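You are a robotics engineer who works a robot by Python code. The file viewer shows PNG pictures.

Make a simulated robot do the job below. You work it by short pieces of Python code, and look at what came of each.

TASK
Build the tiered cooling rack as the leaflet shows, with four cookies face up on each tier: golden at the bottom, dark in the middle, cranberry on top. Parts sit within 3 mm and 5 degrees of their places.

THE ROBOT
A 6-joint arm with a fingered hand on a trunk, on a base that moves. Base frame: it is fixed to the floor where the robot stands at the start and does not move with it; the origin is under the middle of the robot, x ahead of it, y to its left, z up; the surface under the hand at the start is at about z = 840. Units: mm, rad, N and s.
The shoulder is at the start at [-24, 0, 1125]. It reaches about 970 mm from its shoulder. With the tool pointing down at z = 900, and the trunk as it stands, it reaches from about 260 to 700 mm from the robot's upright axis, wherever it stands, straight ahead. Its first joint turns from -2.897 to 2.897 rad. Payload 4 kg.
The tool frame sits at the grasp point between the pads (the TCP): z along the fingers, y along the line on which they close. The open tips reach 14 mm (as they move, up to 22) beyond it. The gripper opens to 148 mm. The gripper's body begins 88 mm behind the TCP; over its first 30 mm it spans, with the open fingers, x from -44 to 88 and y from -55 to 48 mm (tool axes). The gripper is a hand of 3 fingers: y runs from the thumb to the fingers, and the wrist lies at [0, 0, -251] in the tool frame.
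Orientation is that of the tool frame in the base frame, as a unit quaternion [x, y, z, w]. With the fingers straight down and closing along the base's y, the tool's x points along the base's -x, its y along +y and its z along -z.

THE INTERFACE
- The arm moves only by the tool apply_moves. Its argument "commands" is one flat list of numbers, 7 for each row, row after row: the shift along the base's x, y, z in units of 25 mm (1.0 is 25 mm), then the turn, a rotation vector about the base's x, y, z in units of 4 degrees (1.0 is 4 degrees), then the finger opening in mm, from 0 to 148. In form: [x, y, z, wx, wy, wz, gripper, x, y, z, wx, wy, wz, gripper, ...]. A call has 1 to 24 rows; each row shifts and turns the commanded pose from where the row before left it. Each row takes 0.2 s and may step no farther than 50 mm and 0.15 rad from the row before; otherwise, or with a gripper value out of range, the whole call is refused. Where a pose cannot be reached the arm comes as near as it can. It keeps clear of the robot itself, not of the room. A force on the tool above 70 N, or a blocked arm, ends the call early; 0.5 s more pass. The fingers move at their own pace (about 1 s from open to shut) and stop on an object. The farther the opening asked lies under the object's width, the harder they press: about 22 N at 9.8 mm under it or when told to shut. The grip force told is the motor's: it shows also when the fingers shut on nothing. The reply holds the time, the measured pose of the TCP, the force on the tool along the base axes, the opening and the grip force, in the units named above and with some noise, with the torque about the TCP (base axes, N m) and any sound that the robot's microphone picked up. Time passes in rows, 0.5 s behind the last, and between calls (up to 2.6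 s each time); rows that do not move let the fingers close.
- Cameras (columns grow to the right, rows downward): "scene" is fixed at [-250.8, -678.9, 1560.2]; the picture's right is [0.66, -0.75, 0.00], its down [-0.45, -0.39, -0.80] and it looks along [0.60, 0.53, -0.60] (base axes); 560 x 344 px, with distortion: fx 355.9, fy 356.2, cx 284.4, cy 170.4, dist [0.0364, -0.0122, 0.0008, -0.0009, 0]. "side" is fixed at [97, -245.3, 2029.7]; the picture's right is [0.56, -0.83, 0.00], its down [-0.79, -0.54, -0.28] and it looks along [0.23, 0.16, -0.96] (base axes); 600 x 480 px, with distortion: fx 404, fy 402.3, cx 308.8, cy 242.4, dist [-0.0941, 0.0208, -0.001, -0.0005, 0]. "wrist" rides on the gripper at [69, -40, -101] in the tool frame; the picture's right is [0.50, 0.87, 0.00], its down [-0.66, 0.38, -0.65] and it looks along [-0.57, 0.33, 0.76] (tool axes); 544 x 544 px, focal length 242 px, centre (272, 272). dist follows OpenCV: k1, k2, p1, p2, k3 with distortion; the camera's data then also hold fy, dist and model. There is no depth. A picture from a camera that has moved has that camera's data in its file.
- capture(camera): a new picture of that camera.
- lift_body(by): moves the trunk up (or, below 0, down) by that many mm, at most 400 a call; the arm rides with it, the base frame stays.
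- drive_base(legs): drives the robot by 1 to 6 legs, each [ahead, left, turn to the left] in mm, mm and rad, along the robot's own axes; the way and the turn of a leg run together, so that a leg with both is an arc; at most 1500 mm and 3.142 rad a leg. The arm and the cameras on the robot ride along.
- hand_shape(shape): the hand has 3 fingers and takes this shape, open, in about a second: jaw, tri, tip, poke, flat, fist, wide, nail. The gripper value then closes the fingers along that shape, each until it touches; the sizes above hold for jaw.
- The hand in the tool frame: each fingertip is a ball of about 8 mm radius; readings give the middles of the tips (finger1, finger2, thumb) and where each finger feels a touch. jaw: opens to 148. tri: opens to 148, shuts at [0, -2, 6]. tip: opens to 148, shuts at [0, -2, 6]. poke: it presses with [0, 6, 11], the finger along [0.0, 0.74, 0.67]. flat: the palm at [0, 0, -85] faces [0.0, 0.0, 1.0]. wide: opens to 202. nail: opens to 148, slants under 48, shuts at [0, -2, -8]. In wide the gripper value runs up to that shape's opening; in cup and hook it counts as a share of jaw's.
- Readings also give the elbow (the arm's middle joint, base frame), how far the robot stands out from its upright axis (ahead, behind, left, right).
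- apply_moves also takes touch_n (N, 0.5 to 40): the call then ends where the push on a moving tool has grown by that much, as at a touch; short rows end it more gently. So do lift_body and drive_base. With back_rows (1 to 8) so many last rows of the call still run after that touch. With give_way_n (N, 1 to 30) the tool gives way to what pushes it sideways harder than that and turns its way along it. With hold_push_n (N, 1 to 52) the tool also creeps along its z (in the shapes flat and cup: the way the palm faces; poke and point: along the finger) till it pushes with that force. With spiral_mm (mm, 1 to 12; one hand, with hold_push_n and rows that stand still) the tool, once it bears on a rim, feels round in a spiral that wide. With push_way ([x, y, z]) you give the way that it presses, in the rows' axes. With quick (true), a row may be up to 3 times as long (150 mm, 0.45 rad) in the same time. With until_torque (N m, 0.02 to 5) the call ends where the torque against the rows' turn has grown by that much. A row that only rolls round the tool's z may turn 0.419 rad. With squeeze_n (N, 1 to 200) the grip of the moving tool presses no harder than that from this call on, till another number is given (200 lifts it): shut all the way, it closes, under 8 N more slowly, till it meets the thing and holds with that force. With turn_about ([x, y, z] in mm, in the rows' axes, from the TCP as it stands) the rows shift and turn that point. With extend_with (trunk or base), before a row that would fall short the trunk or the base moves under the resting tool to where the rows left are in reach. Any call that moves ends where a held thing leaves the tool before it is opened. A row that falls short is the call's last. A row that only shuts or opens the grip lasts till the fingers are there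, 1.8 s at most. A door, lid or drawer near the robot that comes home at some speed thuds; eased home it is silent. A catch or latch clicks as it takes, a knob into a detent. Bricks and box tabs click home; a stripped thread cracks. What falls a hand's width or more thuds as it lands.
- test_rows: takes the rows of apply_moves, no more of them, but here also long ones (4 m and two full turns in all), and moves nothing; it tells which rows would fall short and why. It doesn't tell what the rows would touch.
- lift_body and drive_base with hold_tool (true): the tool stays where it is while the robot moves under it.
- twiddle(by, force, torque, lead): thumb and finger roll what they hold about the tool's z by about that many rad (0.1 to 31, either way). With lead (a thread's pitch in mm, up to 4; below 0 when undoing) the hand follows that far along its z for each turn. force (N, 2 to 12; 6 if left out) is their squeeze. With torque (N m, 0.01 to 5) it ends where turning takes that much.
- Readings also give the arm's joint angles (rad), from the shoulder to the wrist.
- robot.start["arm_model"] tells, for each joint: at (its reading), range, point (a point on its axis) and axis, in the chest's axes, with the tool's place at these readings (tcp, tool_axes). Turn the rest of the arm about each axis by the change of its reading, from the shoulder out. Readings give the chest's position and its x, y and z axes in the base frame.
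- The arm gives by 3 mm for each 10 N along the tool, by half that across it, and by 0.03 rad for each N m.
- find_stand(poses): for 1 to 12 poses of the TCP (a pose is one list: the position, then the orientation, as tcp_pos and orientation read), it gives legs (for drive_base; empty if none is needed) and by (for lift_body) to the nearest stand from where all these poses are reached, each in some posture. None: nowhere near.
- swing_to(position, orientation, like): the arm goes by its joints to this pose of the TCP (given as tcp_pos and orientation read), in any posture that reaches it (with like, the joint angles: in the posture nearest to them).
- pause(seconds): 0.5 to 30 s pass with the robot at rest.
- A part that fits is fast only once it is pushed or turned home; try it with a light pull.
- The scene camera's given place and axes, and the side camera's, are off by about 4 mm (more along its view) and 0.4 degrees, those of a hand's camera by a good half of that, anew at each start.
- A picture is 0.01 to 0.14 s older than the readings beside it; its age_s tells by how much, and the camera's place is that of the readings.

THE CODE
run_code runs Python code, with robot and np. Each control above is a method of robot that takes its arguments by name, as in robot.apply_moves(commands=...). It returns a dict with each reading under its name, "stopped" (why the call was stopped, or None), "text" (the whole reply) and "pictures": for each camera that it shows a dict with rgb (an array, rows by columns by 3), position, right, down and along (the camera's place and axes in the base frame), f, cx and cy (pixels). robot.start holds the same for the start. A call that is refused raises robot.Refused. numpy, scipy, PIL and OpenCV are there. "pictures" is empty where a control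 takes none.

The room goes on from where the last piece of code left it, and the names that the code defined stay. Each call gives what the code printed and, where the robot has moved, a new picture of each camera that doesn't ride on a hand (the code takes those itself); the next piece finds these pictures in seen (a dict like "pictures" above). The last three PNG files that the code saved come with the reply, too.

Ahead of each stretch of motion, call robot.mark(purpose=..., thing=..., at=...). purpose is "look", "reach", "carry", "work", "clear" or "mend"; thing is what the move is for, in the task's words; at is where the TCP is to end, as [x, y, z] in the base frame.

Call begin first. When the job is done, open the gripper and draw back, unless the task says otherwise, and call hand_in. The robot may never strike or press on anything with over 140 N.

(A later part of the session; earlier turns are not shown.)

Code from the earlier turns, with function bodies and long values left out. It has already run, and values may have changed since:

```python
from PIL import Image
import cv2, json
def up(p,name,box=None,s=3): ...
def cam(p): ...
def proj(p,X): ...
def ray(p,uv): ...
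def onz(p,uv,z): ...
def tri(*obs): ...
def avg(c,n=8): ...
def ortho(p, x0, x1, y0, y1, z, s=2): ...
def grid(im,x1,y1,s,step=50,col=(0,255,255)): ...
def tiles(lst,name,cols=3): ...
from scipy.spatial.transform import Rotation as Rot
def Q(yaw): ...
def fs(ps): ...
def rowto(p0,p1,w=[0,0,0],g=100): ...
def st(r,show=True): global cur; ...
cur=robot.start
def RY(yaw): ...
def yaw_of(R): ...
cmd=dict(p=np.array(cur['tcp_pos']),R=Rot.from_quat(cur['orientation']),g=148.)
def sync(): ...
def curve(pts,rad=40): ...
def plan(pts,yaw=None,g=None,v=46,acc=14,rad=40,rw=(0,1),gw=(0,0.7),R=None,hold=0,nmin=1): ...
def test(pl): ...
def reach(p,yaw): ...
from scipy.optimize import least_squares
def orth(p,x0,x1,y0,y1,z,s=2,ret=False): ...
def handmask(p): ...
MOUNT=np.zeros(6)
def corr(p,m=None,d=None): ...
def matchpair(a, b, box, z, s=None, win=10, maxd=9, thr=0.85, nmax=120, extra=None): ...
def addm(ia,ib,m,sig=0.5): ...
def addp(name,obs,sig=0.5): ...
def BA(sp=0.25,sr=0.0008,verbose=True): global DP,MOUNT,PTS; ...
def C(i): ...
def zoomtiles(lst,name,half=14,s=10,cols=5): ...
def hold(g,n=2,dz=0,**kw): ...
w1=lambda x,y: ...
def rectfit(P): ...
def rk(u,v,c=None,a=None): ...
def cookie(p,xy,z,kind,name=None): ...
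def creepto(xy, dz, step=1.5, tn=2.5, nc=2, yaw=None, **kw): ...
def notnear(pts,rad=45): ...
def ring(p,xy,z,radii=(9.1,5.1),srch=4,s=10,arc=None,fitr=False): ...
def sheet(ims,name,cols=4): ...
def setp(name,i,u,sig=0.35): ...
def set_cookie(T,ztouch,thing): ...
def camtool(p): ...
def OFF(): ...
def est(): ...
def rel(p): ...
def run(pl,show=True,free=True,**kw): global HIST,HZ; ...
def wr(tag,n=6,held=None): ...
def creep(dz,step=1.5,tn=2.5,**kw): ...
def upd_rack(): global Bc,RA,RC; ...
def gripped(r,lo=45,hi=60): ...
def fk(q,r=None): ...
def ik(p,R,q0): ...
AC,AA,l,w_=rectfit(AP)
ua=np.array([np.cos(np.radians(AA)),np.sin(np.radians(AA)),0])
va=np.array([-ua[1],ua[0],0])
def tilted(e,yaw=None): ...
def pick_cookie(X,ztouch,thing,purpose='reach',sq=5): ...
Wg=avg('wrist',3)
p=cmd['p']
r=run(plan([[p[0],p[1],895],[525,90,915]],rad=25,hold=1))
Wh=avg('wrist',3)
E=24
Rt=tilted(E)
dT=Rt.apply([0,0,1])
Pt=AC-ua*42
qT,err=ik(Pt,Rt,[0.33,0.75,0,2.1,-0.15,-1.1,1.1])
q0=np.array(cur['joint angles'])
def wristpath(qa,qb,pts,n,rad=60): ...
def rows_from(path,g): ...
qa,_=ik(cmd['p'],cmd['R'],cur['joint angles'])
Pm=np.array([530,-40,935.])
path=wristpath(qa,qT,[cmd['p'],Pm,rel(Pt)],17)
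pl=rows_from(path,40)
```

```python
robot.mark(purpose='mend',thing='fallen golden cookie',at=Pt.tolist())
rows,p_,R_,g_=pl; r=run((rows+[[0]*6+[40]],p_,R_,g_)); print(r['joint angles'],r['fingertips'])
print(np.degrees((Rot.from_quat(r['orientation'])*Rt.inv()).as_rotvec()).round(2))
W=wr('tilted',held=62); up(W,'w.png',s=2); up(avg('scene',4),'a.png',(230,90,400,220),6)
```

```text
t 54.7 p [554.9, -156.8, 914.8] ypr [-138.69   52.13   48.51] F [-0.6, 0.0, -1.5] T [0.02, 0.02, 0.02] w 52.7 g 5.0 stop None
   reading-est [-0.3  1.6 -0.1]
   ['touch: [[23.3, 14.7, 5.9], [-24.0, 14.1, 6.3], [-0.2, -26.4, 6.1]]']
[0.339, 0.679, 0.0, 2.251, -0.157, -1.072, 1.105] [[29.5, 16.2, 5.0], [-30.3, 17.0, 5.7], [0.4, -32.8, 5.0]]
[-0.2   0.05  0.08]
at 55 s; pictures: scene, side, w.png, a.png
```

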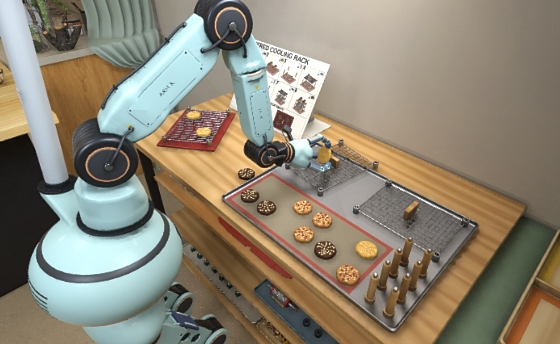

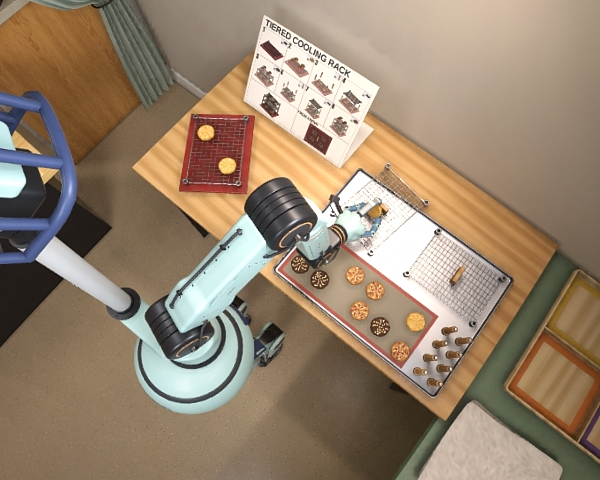

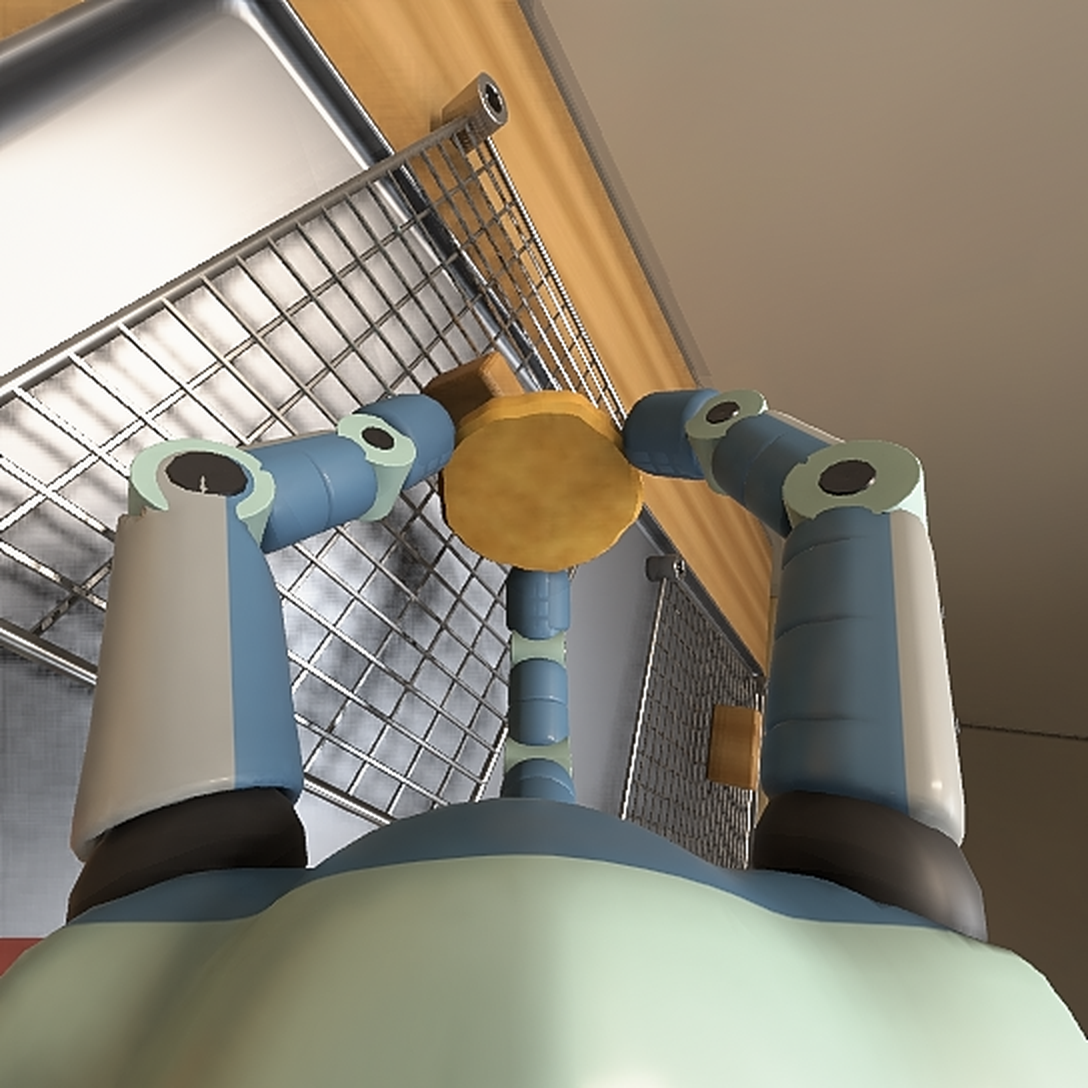

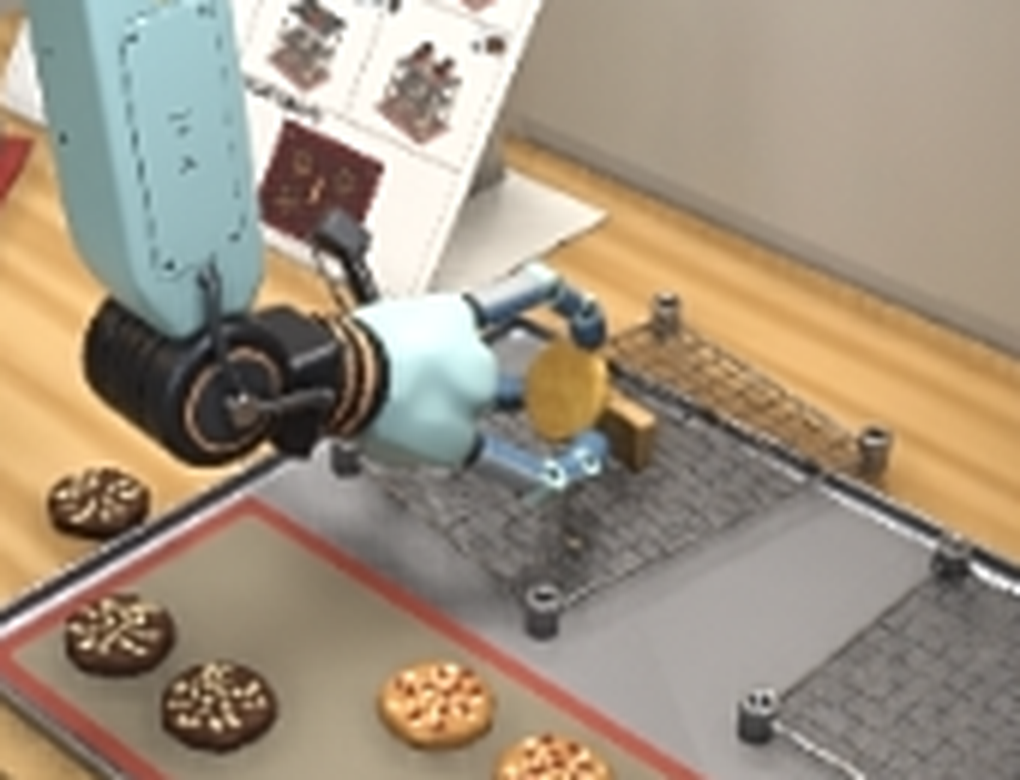

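```python
X,u,rr,im=ring(C(-1),PTS['A_fl'],PTS['A_fl'][2],radii=(9.05,5.0),srch=6); print(X-PTS['A_fl'],u); Image.fromarray(im).save('a.png')
setp('A_fl',-1,u,0.5); BA(sp=0.5,verbose=False); print(MOUNT[:3].round(2),PTS['A_fl'].round(1),PTS['A_nl'].round(1))
P1=AC-ua*24; P1[2]=897
robot.mark(purpose='mend',thing='fallen golden cookie',at=[P1[0],P1[1],891])
run(plan([rel(P1+[0,0,6]),rel(P1)],acc=6,rad=5))
r=creep(-12,step=1.2,tn=1.8); print(r.get('touch'),r['fingertips'])
W=wr('foot down',held=62); up(W,'w.png',s=2); up(avg('scene',4),'b.png',(290,125,370,195),12)
```

```text
[ 4.26692031 -2.76870585  0.        ] [246.51000412  49.69325493]
[1.84 3.49 0.29] [ 730.7 -116.2  871.1] [500.3 -58.4 867.9]
t 56.0 p [572.7, -162.6, 897.4] ypr [-138.64   52.08   48.64] F [-0.7, -0.1, -0.5] T [-0.01, 0.04, 0.01] w 52.7 g 4.9 stop None
   reading-est [-0.1  0.4  0.3]
   ['touch: [[23.5, 14.7, 6.1], [-24.2, 15.9, 6.7], [-0.6, -26.3, 5.4]]']
t 58.3 p [573.3, -162.2, 888.4] ypr [-138.69   52.13   48.51] F [0.4, 0.0, 0.5] T [0.02, -0.04, -0.01] w 52.9 g 5.5 stop stopped in row 9: the force on the tool changed by as much as was asked; the commanded pose now lies on the row's line, as far along as the tool got
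[[24.4, 16.0, 5.5], [-23.8, 13.5, 5.9], [0.6, -26.5, 6.2]] [[29.4, 16.4, 5.7], [-28.8, 16.9, 4.3], [-0.5, -32.1, 5.3]]
at 58 s; pictures: scene, side, a.png, w.png, b.png
```

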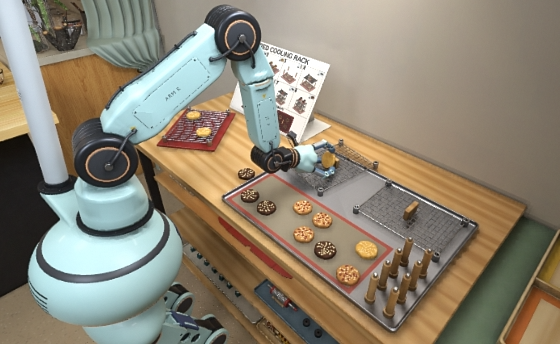

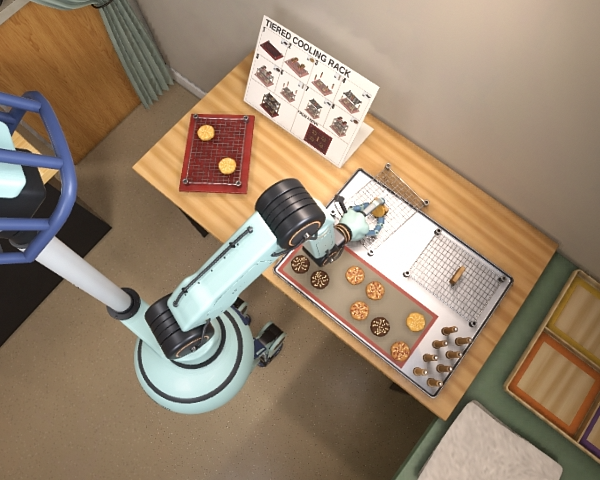

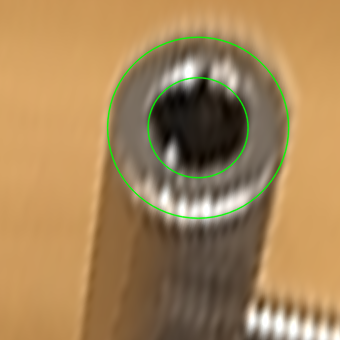

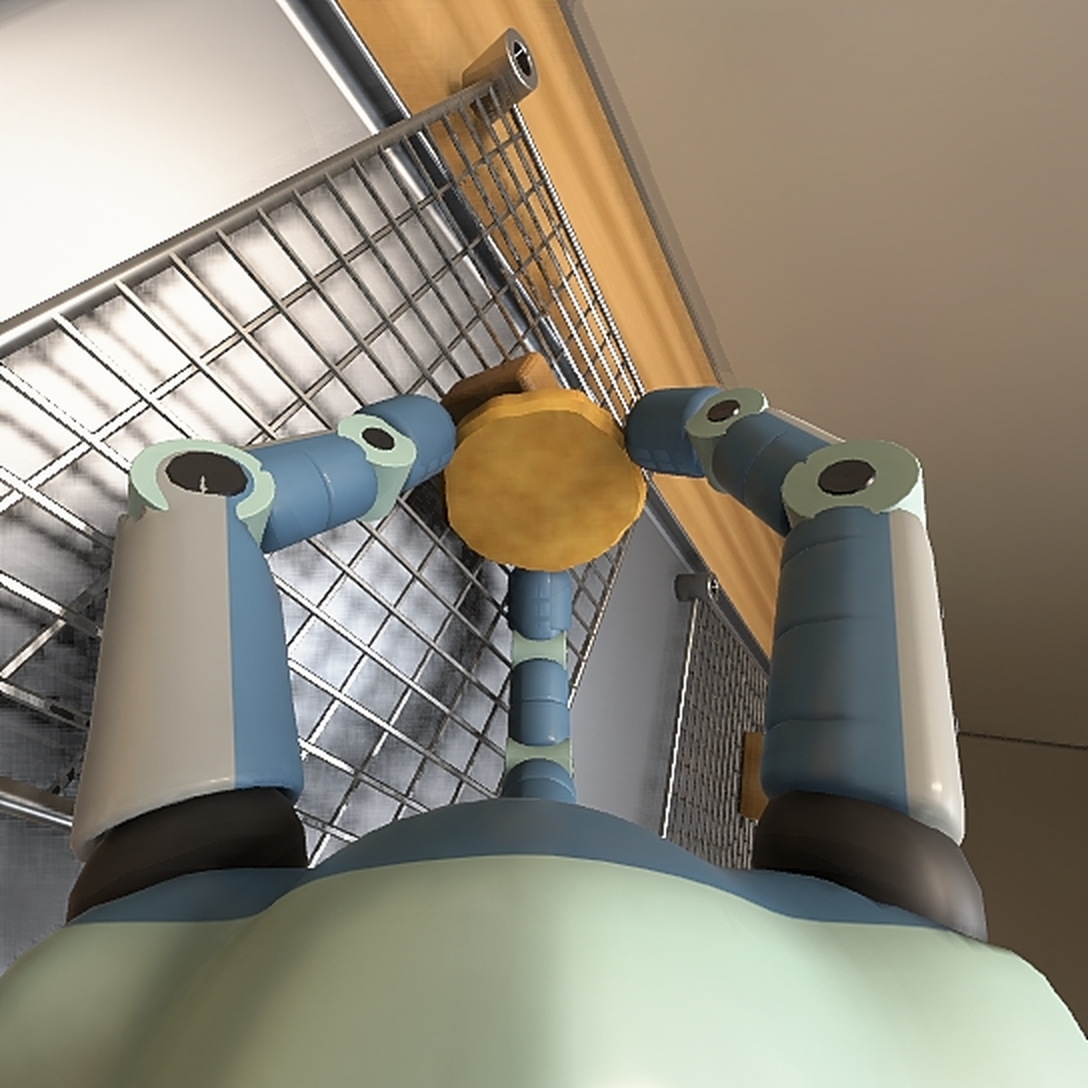

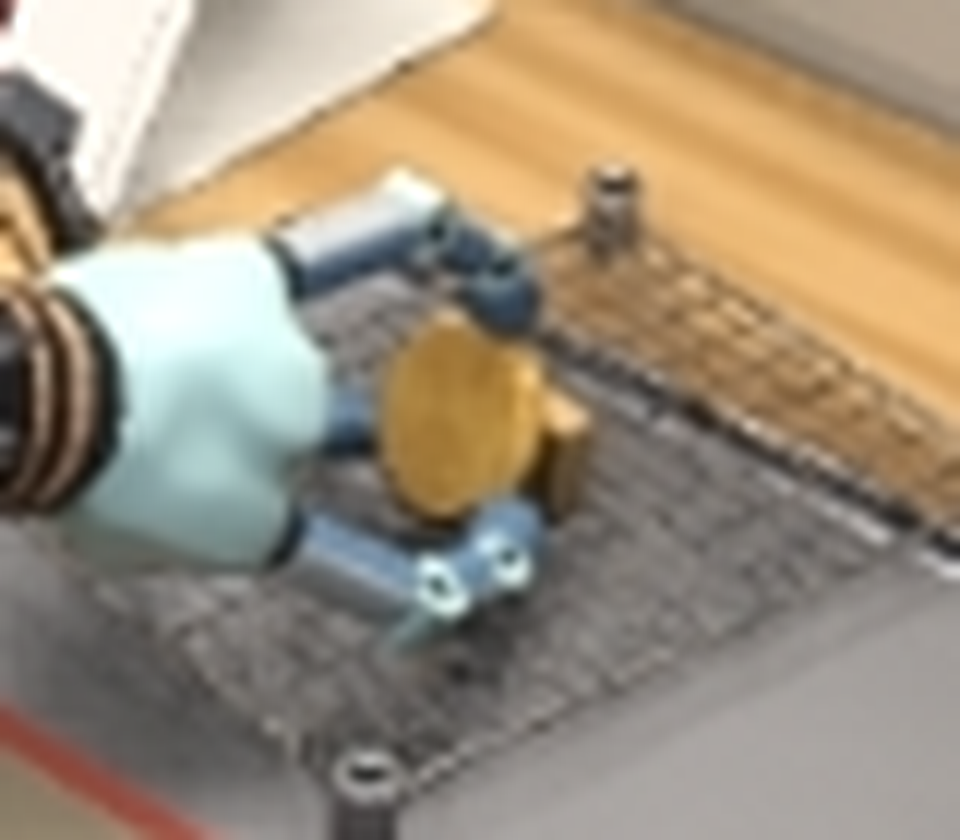

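```python
robot.mark(purpose='mend',thing='fallen golden cookie',at=est().tolist())
rows=[[0,0,0.8/25,0,0,0,56],[0,0,1.2/25,0,0,0,60],[0,0,1.2/25,0,0,0,64],[0]*6+[64]]
r=run((rows,cmd['p']+[0,0,3.2],cmd['R'],64.)); print(r.get('touch'),r['fingertips'])
W=wr('leaning'); up(W,'w.png',s=2); up(avg('scene',4),'b.png',(290,125,370,195),12)
```

```text
t 59.6 p [572.4, -163.9, 892.5] ypr [-138.73   52.     48.56] F [1.0, 0.0, 0.7] T [-0.02, 0.01, 0.01] w 64.5 g 0.1 stop None
   reading-est [-0.3 -0.8  0.5]
None [[35.0, 20.2, 6.0], [-34.3, 19.8, 5.5], [0.4, -39.3, 4.7]]
at 63 s; pictures: scene, side, w.png, b.png
```

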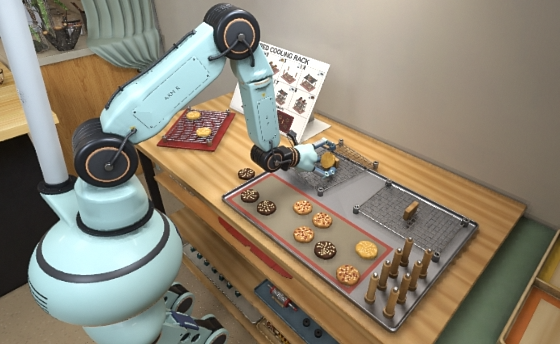

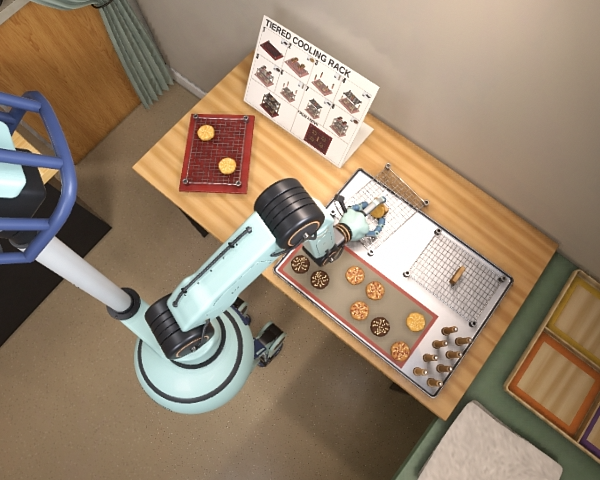

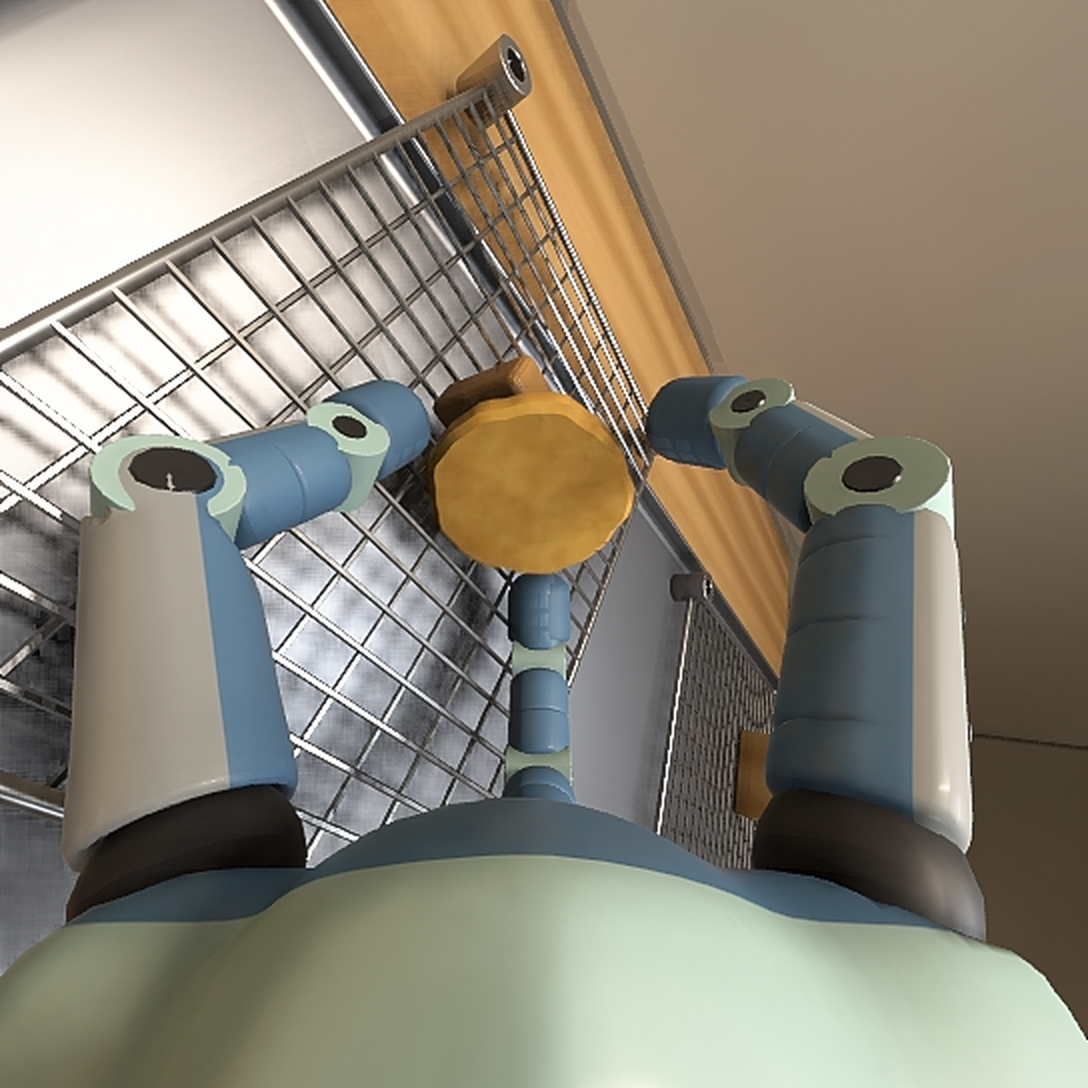

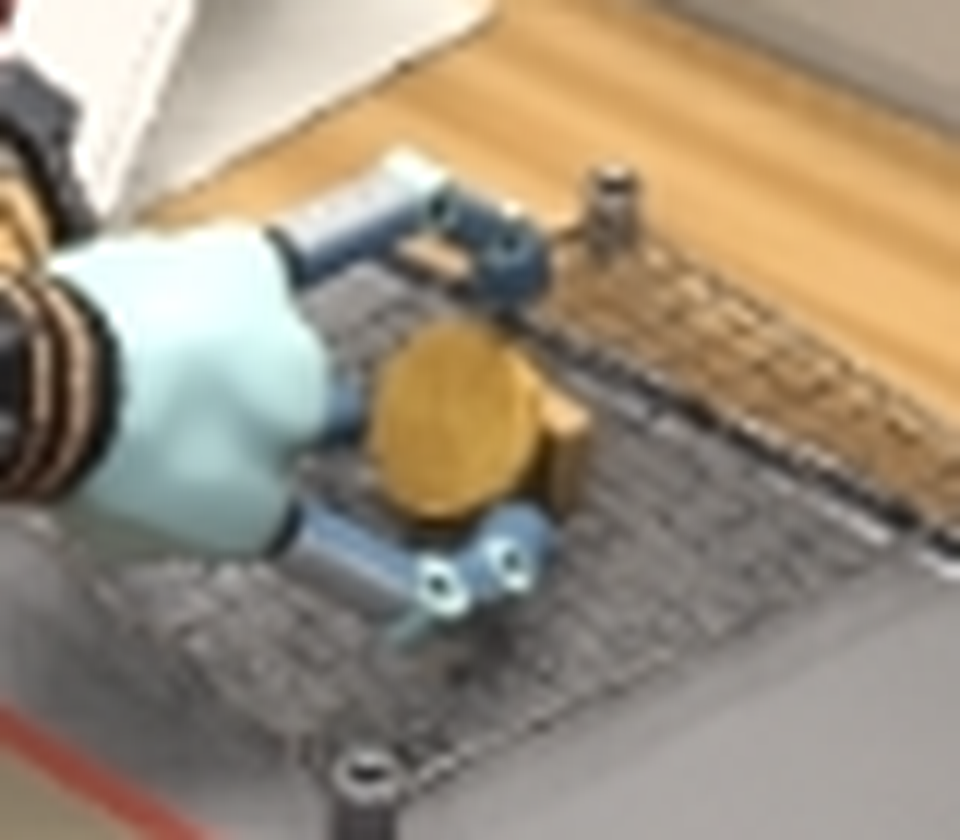

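```python
Pv=AC-ua*40; Pv[2]=938; Rv=RY(AA-150)
robot.mark(purpose='mend',thing='fallen golden cookie',at=Pv.tolist())
p0=cmd['p'].copy(); pb=p0-dT*26+[0,0,2]
rows0=[list(-dT*k/25+[0,0,z/25])+[0,0,0,g] for k,z,g in((5,0,66),(9,0.5,66),(12,1.5,66))]
qa,_=ik(pb,cmd['R'],cur['joint angles']); qb,_=ik(rel(Pv),Rv,[0.3,0.7,0,1.4,0.05,0.9,0.93])
pm=AC-ua*70; pm[2]=940
path=wristpath(qa,qb,[pb,pm,rel(Pv)],14,rad=25); path[-1]=(rel(Pv),Rv,qb)
save=dict(cmd); cmd['p']=pb
rows,p_,R_,g_=rows_from(path,np.clip(np.linspace(52,125,14),66,100)); cmd.update(save)
pl=(rows0+rows+[[0]*6+[100]],p_,R_,g_)
# clearance of the tips from the cookie and the wires
for (X,Rr,q),row in zip(path[1:],rows):
    rr=row[6]/2+8; T_=X+Rr.apply([[.866*rr,.5*rr,6],[-.866*rr,.5*rr,6],[0,-rr,6]]); print(((T_-AC)@ua).round(),T_[:,2].round(),round(np.linalg.norm(row[3:6])*np.radians(4),2))
test(pl)
```

```text
[-26. -52. -52.] [940. 884. 884.] 0.03
[-25. -56. -55.] [941. 888. 886.] 0.07
[-25. -60. -59.] [942. 893. 890.] 0.1
[-23. -65. -64.] [944. 898. 894.] 0.1
[-21. -70. -69.] [947. 903. 897.] 0.09
[-19. -75. -74.] [949. 908. 901.] 0.09
[-15. -79. -79.] [951. 913. 906.] 0.09
[-11. -82. -82.] [953. 919. 911.] 0.09
[ -4. -82. -82.] [952. 924. 916.] 0.1
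[  3. -80. -80.] [949. 927. 920.] 0.1
[  9. -77. -77.] [943. 929. 924.] 0.1
[ 14. -73. -73.] [937. 930. 928.] 0.1
[ 16. -71. -71.] [933. 931. 930.] 0.07
[ 18. -69. -69.] [932. 932. 932.] 0.03
18 rows: every row is in reach
at 64 s; pictures: scene, side
```

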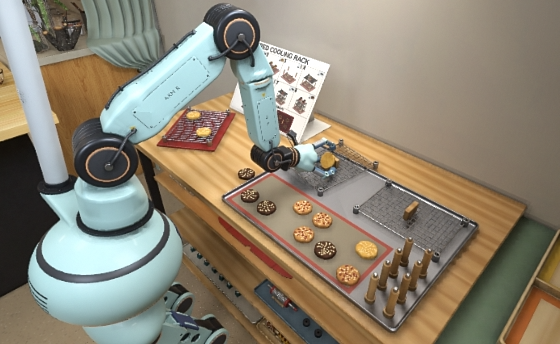

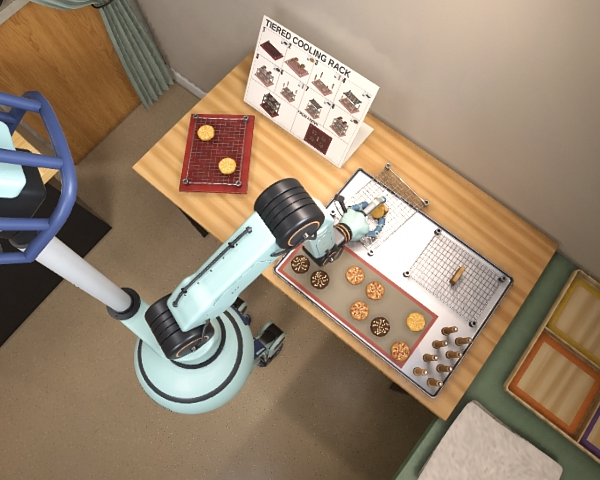

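```python
r=run(pl); print(r['joint angles'],r['fingertips'])
W=wr('above leaning'); up(W,'w.png',s=2); up(avg('scene',4),'b.png',(290,125,370,195),12)
# predicted outline of the leaning cookie
def disc(c,n,rad=27.5):
    a=np.cross(n,va); a/=np.linalg.norm(a); t=np.linspace(0,2*np.pi,40); return c+rad*(np.outer(np.cos(t),a)+np.outer(np.sin(t),va))
F=AC-ua*24+dT*15.6; F[2]=888.4+dT[2]*15.6
im=np.array(Image.fromarray(W['rgb']).resize((1088,1088),Image.LANCZOS))
for c in(F,F-dT*10.5): cv2.polylines(im,[(proj(C(-1),disc(c,dT))*2).astype(np.int32)],True,(0,255,0),1)
Image.fromarray(im).save('w.png')
```

```text
t 70.3 p [558.2, -159.2, 938.2] ypr [-1.6367e+02 -1.0000e-01 -1.3000e-01] F [0.9, 0.1, -0.1] T [-0.03, -0.04, -0.01] w 98.5 g 0.0 stop None
   reading-est [0.8 0.1 0.1]
[0.302, 0.665, 0.0, 1.408, 0.051, 0.946, 0.918] [[49.8, 28.3, 6.3], [-50.4, 28.8, 5.9], [0.4, -58.2, 6.6]]
at 70 s; pictures: scene, side, b.png, w.png
```

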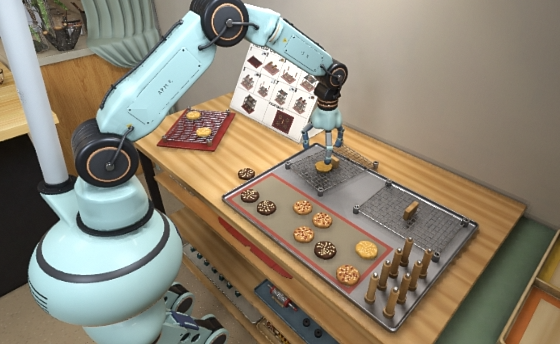

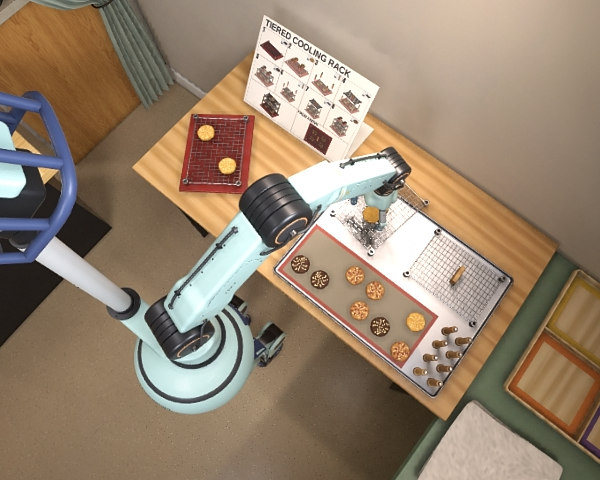

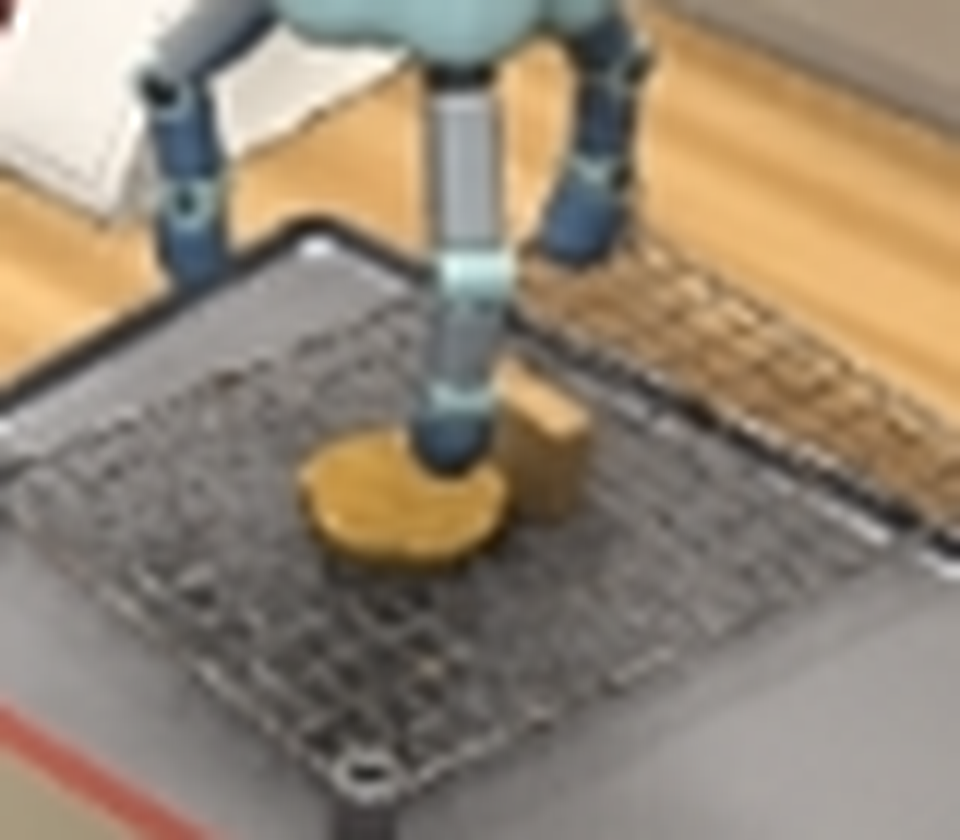

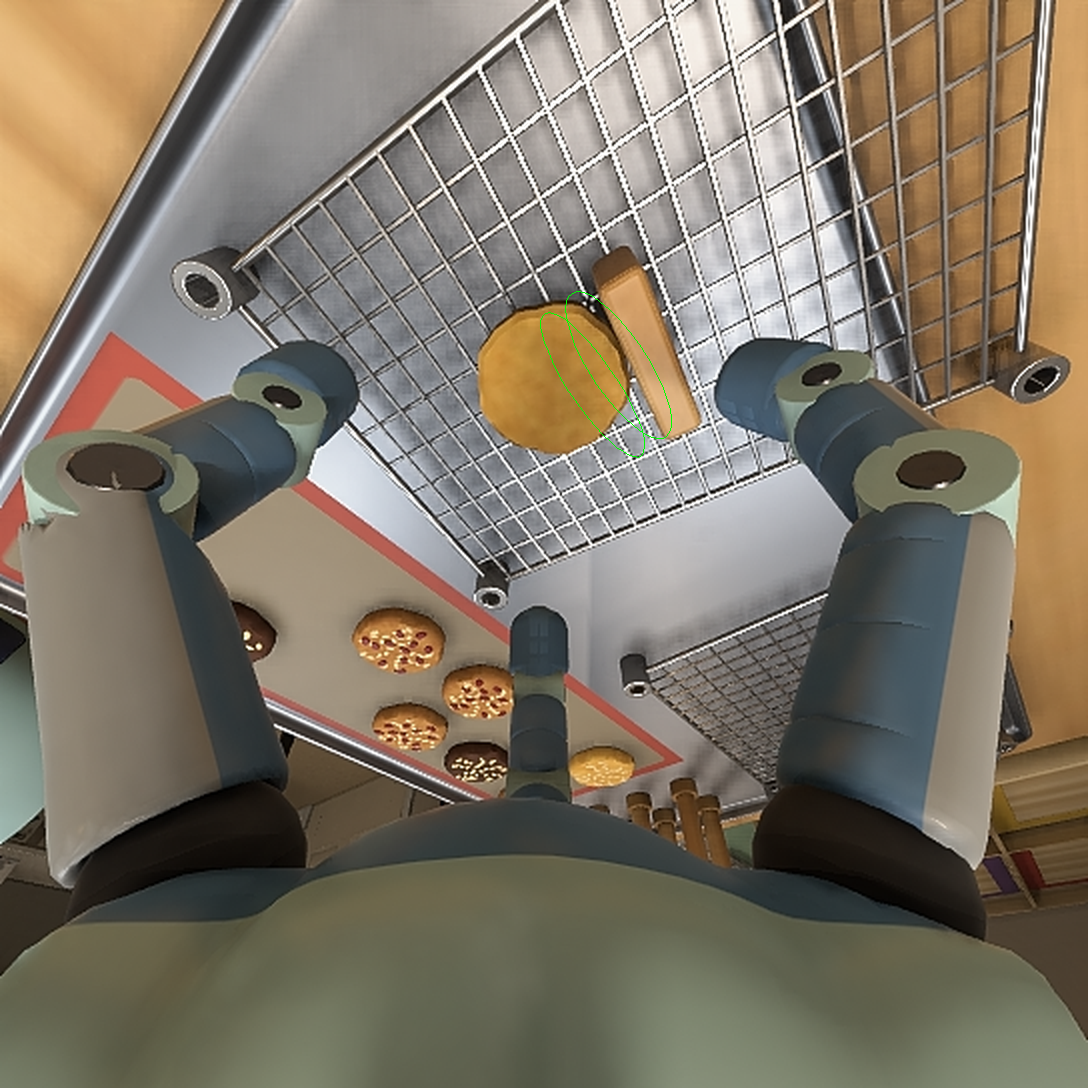

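```python
ims=[]
for n in('A_nl','A_nr','A_fr'):
    X,u,rr,im=ring(C(-1),PTS[n],PTS[n][2],radii=(9.05,5.0),srch=5); print(n,(X-PTS[n]).round(1),u.round(1)); ims.append(im); setp(n,-1,u)
for i in(14,15):
    X,u,rr,im=ring(C(i),PTS['A_fl'],PTS['A_fl'][2],radii=(9.05,5.0),srch=6); print(i,(X-PTS['A_fl']).round(1)); ims.append(im); setp('A_fl',i,u)
sheet(ims,'a.png',5)
BA(sp=0.5); upd_rack()
AP=np.array([PTS[n] for n in('A_nr','A_nl','A_fr','A_fl')]); AC,AA,l,w_=rectfit(AP); print(AC,AA,l,w_)
ua=np.array([np.cos(np.radians(AA)),np.sin(np.radians(AA)),0]); va=np.array([-ua[1],ua[0],0])
def uvview(p,c,ang,ur,vr,z,s=6,step=10):
    a=np.radians(ang); eu=np.array([np.cos(a),np.sin(a),0]); ev=np.array([-eu[1],eu[0],0])
    U,V=np.meshgrid(ur[1]-np.arange((ur[1]-ur[0])*s)/s,vr[1]-np.arange((vr[1]-vr[0])*s)/s,indexing='ij')
    P3=np.r_[c[:2],z]+U[...,None]*eu+V[...,None]*ev; uv=(proj(p,P3)-.5).astype(np.float32)
    return grid(cv2.remap(p['rgb'],uv[...,0],uv[...,1],cv2.INTER_CUBIC),ur[1],vr[1],s,step)
sheet([uvview(C(-1),AC,AA,(-80,30),(-55,55),869),uvview(C(-1),AC,AA,(-80,30),(-55,55),891)],'b.png',2)
```

```text
A_nl [2.2 0.5 0. ] [100.8 145.5]
A_nr [ 0.6 -0.6  0. ] [245.4 299.6]
A_fr [1.  0.5 0. ] [520.1 190.1]
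14 [-1.5  1.   0. ]
15 [ 1.2 -0.3  0. ]
mount [1.75 3.74 0.77] [-0.183  0.046  0.06 ] sd [0.33 0.56 0.64 0.06 0.05 0.05] med px 0.03 498
A_nr [ 460.1 -222.7  867.1] [0.1 0.2 0.1 0.1 0.7]
A_nl [501.1 -58.2 867.3] [0.2 0.2 0.7 0.2 0.1 0.1 0.3]
A_fr [ 693.  -280.6  868.9] [0.1 0.1 0.2 0.2 0. ]
A_fl [ 731.2 -116.3  870.5] [0.4 0.5 0.3 0.2 0.2 0.2 0.2]
B_nr [413.3 239.8 872.6] [0.1 0.3 0.1 0.1 0.1]
B_fr [617.7 365.9 873.5] [0.3 0.5 0.2 0.3 0.1 0.1 0.1]
matNR [405.5 205.3 844.4] [0.1 0.1 0.3]
L_BL [667.8 156.9 862. ] [0.2 0.1 0.2]
L_TL [692.7 155.  908.2] [0.2 0.1]
L_c [678.1 118.4 885. ] [0. 0.]
B_fl [528.6 511.1 873.5] [0.3 0.2]
rack [470.8 375.6 873.2] 31.59 240.3 170.6
[ 596.34874811 -169.44949673  868.43273313] -13.886027169201904 238.61805410835674 169.09107247053774
at 70 s; pictures: a.png, b.png
```

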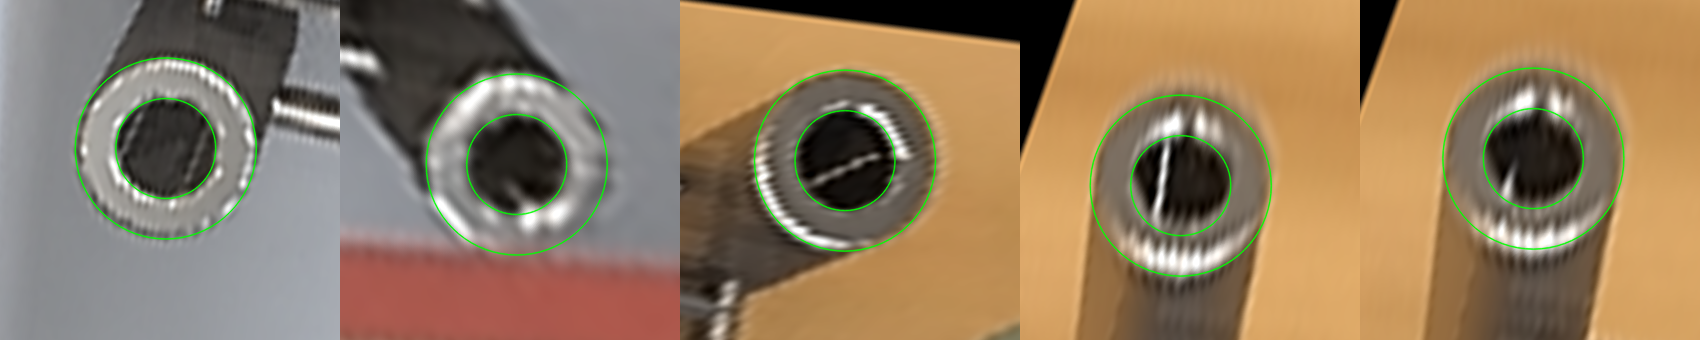

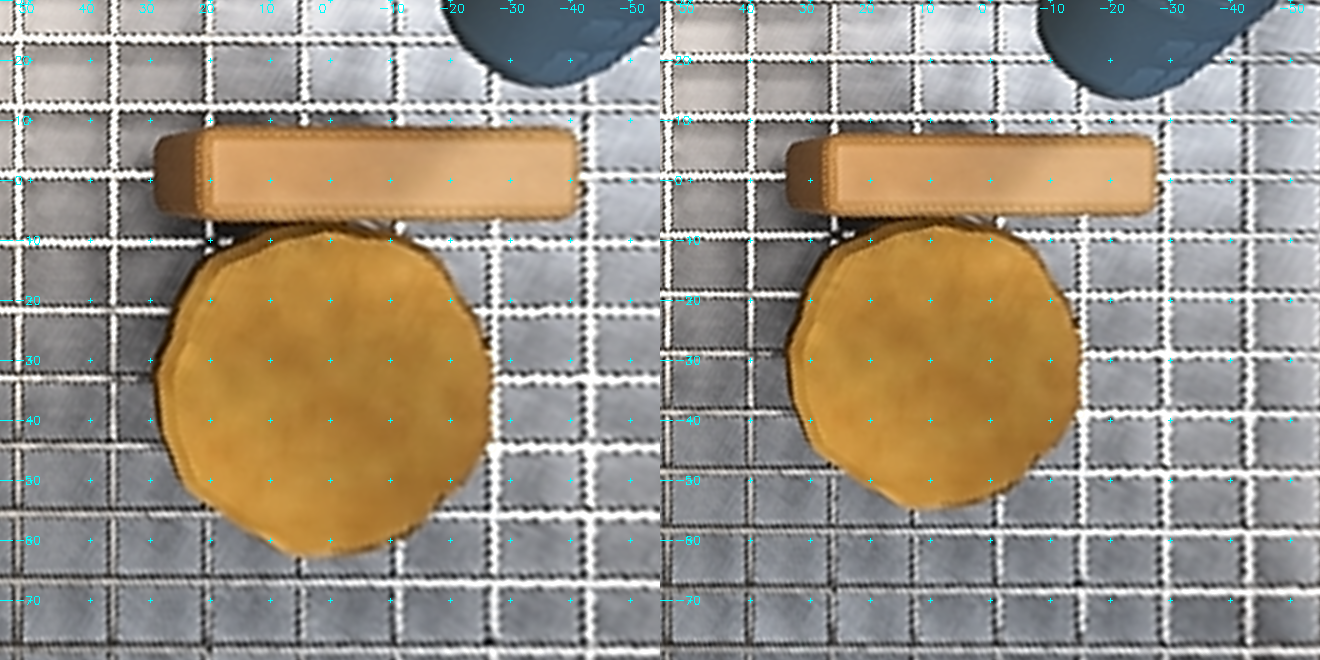

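```python
X=AC-ua*36.3+va*0.6
robot.mark(purpose='mend',thing='fallen golden cookie',at=[X[0],X[1],875])
run(plan([rel([X[0],X[1],925]),rel([X[0],X[1],912])],yaw=AA-90,g=67,rad=10,rw=(0,0.95),gw=(0,0.5)))
r=pick_cookie(X,875,'fallen golden cookie','mend'); assert gripped(r)
W=wr('regrip',held=62); up(W,'w.png',s=1.5)
```

```text
t 72.7 p [561.6, -159.7, 911.4] ypr [-1.0381e+02 -4.0000e-02 -3.2000e-01] F [-0.3, -0.1, -0.3] T [0.0, 0.0, 0.02] w 66.7 g 0.1 stop None
   reading-est [ 0.3  0.4 -0.5]
t 75.8 p [562.7, -158.4, 874.9] ypr [-1.0397e+02  5.0000e-02 -2.5000e-01] F [-0.4, 0.2, 1.1] T [-0.02, 0.0, 0.0] w 66.8 g 0.0 stop stopped in row 6: the force on the tool changed by as much as was asked; the commanded pose now lies on the row's line, as far along as the tool got
t 76.8 p [562.6, -158.4, 874.6] ypr [-1.0397e+02 -4.0000e-02 -3.2000e-01] F [-0.4, -1.1, 0.0] T [0.03, -0.03, 0.0] w 51.3 g 4.9 stop None
   ['touch: [[23.8, 13.1, 6.0], [-23.8, 12.7, 6.0], [0.8, -27.2, 5.9]]']
   tips [[28.9, 16.7, 6.0], [-29.2, 16.6, 6.2], [-0.3, -33.4, 5.8]]
at 77 s; pictures: scene, side, w.png
```

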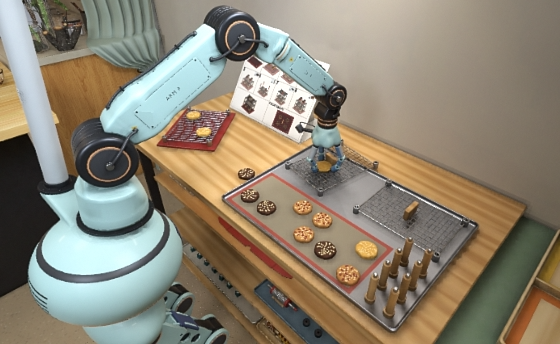

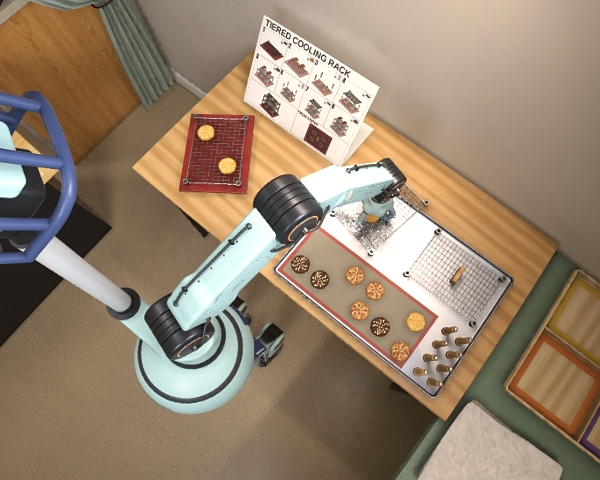

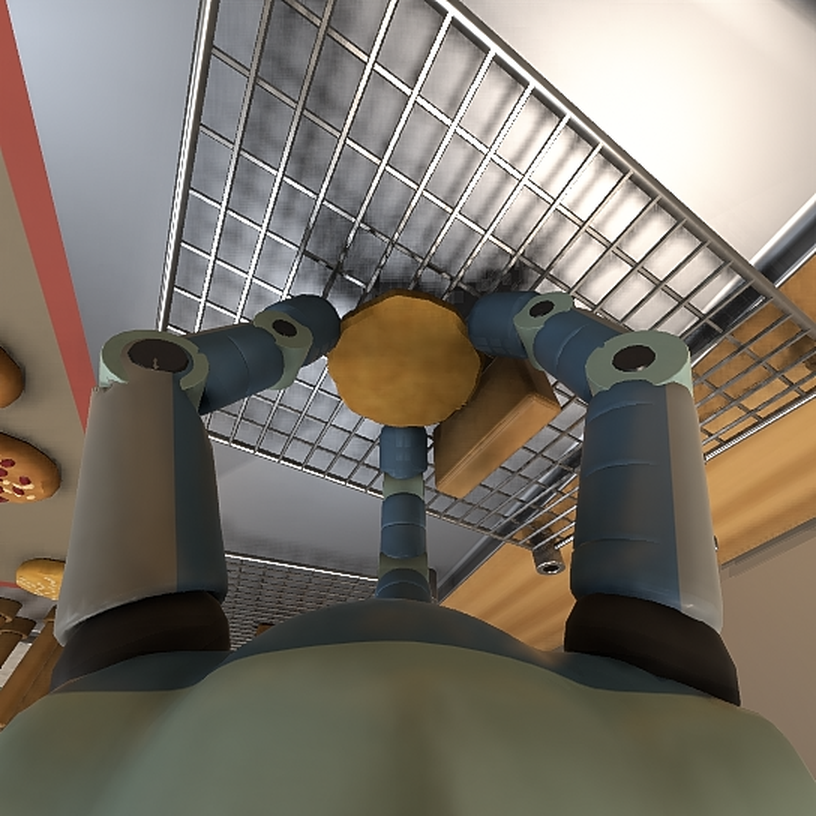

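```python
def uz(u,z,v=0.): X=AC+ua*u+va*v; X[2]=z; return X
E=20; Rt=tilted(E); dT=Rt.apply([0,0,1]); nT=Rt.apply([0.866,0.5,0])
pb=rel(uz(-48,897)); pe=rel(uz(-24.2,894))
rows0=[list((pb-cmd['p'])*k/25)+[0,0,0,40] for k in(0.18,0.38,0.44)]
qa,_=ik(pb,cmd['R'],cur['joint angles']); qb,err=ik(pe,Rt,qT); print(qb.round(2),err)
path=wristpath(qa,qb,[pb,rel(uz(-56,916)),rel(uz(-36,910)),pe],15,rad=15); path[-1]=(pe,Rt,qb)
save=dict(cmd); cmd['p']=pb; rows,p_,R_,g_=rows_from(path,40); cmd.update(save)
pl=(rows0+rows,p_,R_,g_)
for (X,Rr,q),row in zip(path[1:],rows):
    rr=34; T_=X+Rr.apply([[.866*rr,.5*rr,6],[-.866*rr,.5*rr,6],[0,-rr,6]]); t=np.linspace(0,6.28,36); Cc=X+Rr.apply(np.c_[27*np.cos(t),27*np.sin(t),t*0+15])
    cu=(Cc-AC)@ua; lo=Cc[:,2]<892
    print(((T_-AC)@ua).round(),T_[:,2].round(),'cookie low',Cc[:,2].min().round(),'max u under top',cu[lo].max().round() if lo.any() else None,round(np.linalg.norm(row[3:6])*np.radians(4),3))
test(pl)
# release and hook
def hookplan(p0):
    qs,_=ik(p0,Rt,qb); qv,_=ik(rel(uz(-40,915)),RY(AA-150),[0.3,0.7,0,1.4,0.05,0.9,0.93])
    out=[(p0,Rt,qs)]; G=[]
    for dz,g in((2.2,62),(5,74),(7,80)): out.append((p0+[0,0,dz],Rt,qs)); G.append(g)
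    q=qs.copy(); f=0.76
    for t,(u,z) in zip([.1,.23,.36,.49,.62,f,f,f,f,f,f,f],[(3,937),(10,934),(16,929),(21,922),(23,913),(22,905),(19,904.5),(8,904.5),(-6,904.5),(-19,904.5),(-28,904.5),(-30,906)]):
        q[4:]=(qs+(qv-qs)*t)[4:]; T_=rel(uz(u,z))
        def ff(x): qq=q.copy(); qq[[0,1,3]]=x; a,b=fk(qq); return a+b.apply([48*.866,24,6])-T_
        q[[0,1,3]]=least_squares(ff,q[[0,1,3]]).x; a,b=fk(q); out.append((a,b,q.copy())); G.append(80)
    return out,G
hp,G=hookplan(rel(uz(-24.2,888.4)))
for k,((X,Rr,q),g) in enumerate(zip(hp[1:],G)):
    rr=g/2+8; T_=X+Rr.apply([[.866*rr,.5*rr,6],[-.866*rr,.5*rr,6],[0,-rr,6]]); print(((T_-AC)@ua).round(),((T_-AC)@va).round(),T_[:,2].round(),round((Rr*hp[k][1].inv()).magnitude(),3),q[4:].round(2))
```

```text
[ 0.34  0.79  0.    2.17 -0.15 -1.18  1.1 ] 4.547473508864641e-13
[-31. -32. -83.] [892. 893. 891.] cookie low 882.0 max u under top -22.0 0.036
[-30. -35. -83.] [896. 897. 891.] cookie low 883.0 max u under top -22.0 0.087
[-29. -38. -83.] [901. 902. 892.] cookie low 884.0 max u under top -32.0 0.127
[-28. -42. -82.] [908. 907. 892.] cookie low 886.0 max u under top -51.0 0.127
[-26. -44. -80.] [915. 911. 894.] cookie low 888.0 max u under top -60.0 0.128
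[-22. -43. -74.] [919. 913. 893.] cookie low 887.0 max u under top -57.0 0.127
[-18. -41. -67.] [922. 911. 890.] cookie low 885.0 max u under top -46.0 0.125
[-14. -39. -60.] [924. 908. 887.] cookie low 882.0 max u under top -39.0 0.124
[-11. -37. -53.] [925. 904. 884.] cookie low 879.0 max u under top -32.0 0.125
[ -9. -35. -47.] [926. 899. 882.] cookie low 876.0 max u under top -26.0 0.126
[ -8. -33. -41.] [926. 894. 879.] cookie low 873.0 max u under top -21.0 0.128
[ -7. -31. -35.] [926. 888. 878.] cookie low 869.0 max u under top -16.0 0.13
[ -7. -28. -30.] [925. 882. 877.] cookie low 866.0 max u under top -12.0 0.134
[ -7. -26. -26.] [924. 878. 876.] cookie low 864.0 max u under top -12.0 0.093
[ -7. -25. -25.] [924. 876. 876.] cookie low 864.0 max u under top -9.0 0.039
18 rows: every row is in reach
[ -6. -26. -26.] [ -2. -36.  32.] [925. 870. 870.] 0.0 [-0.15 -1.19  1.1 ]
[ -4. -27. -27.] [ -2. -41.  37.] [934. 870. 870.] 0.0 [-0.15 -1.19  1.1 ]
[ -3. -27. -27.] [ -2. -44.  40.] [938. 871. 871.] 0.0 [-0.15 -1.19  1.1 ]
[  3. -30. -30.] [ -2. -45.  38.] [937. 874. 872.] 0.121 [-0.13 -0.98  1.08]
[ 10. -33. -32.] [ -2. -46.  37.] [934. 878. 873.] 0.157 [-0.1  -0.71  1.06]
[ 16. -35. -34.] [ -2. -47.  36.] [929. 881. 875.] 0.155 [-0.08 -0.44  1.03]
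[ 21. -38. -37.] [ -2. -47.  36.] [922. 883. 876.] 0.156 [-0.05 -0.17  1.01]
[ 23. -42. -41.] [ -2. -46.  37.] [913. 883. 877.] 0.162 [-0.02  0.1   0.99]
[ 22. -47. -47.] [ -2. -45.  38.] [905. 886. 881.] 0.178 [0.   0.39 0.96]
[ 19. -50. -50.] [ -2. -45.  38.] [904. 886. 881.] 0.004 [0.   0.39 0.96]
[  8. -62. -62.] [ -2. -45.  38.] [904. 887. 882.] 0.014 [0.   0.39 0.96]
[ -6. -76. -76.] [ -2. -44.  39.] [904. 888. 883.] 0.017 [0.   0.39 0.96]
[-19. -89. -89.] [ -2. -44.  39.] [905. 889. 884.] 0.016 [0.   0.39 0.96]
[-28. -99. -98.] [ -2. -44.  39.] [904. 890. 885.] 0.011 [0.   0.39 0.96]
[ -30. -101. -100.] [ -2. -44.  39.] [906. 891. 887.] 0.001 [0.   0.39 0.96]
at 77 s; pictures: scene, side
```

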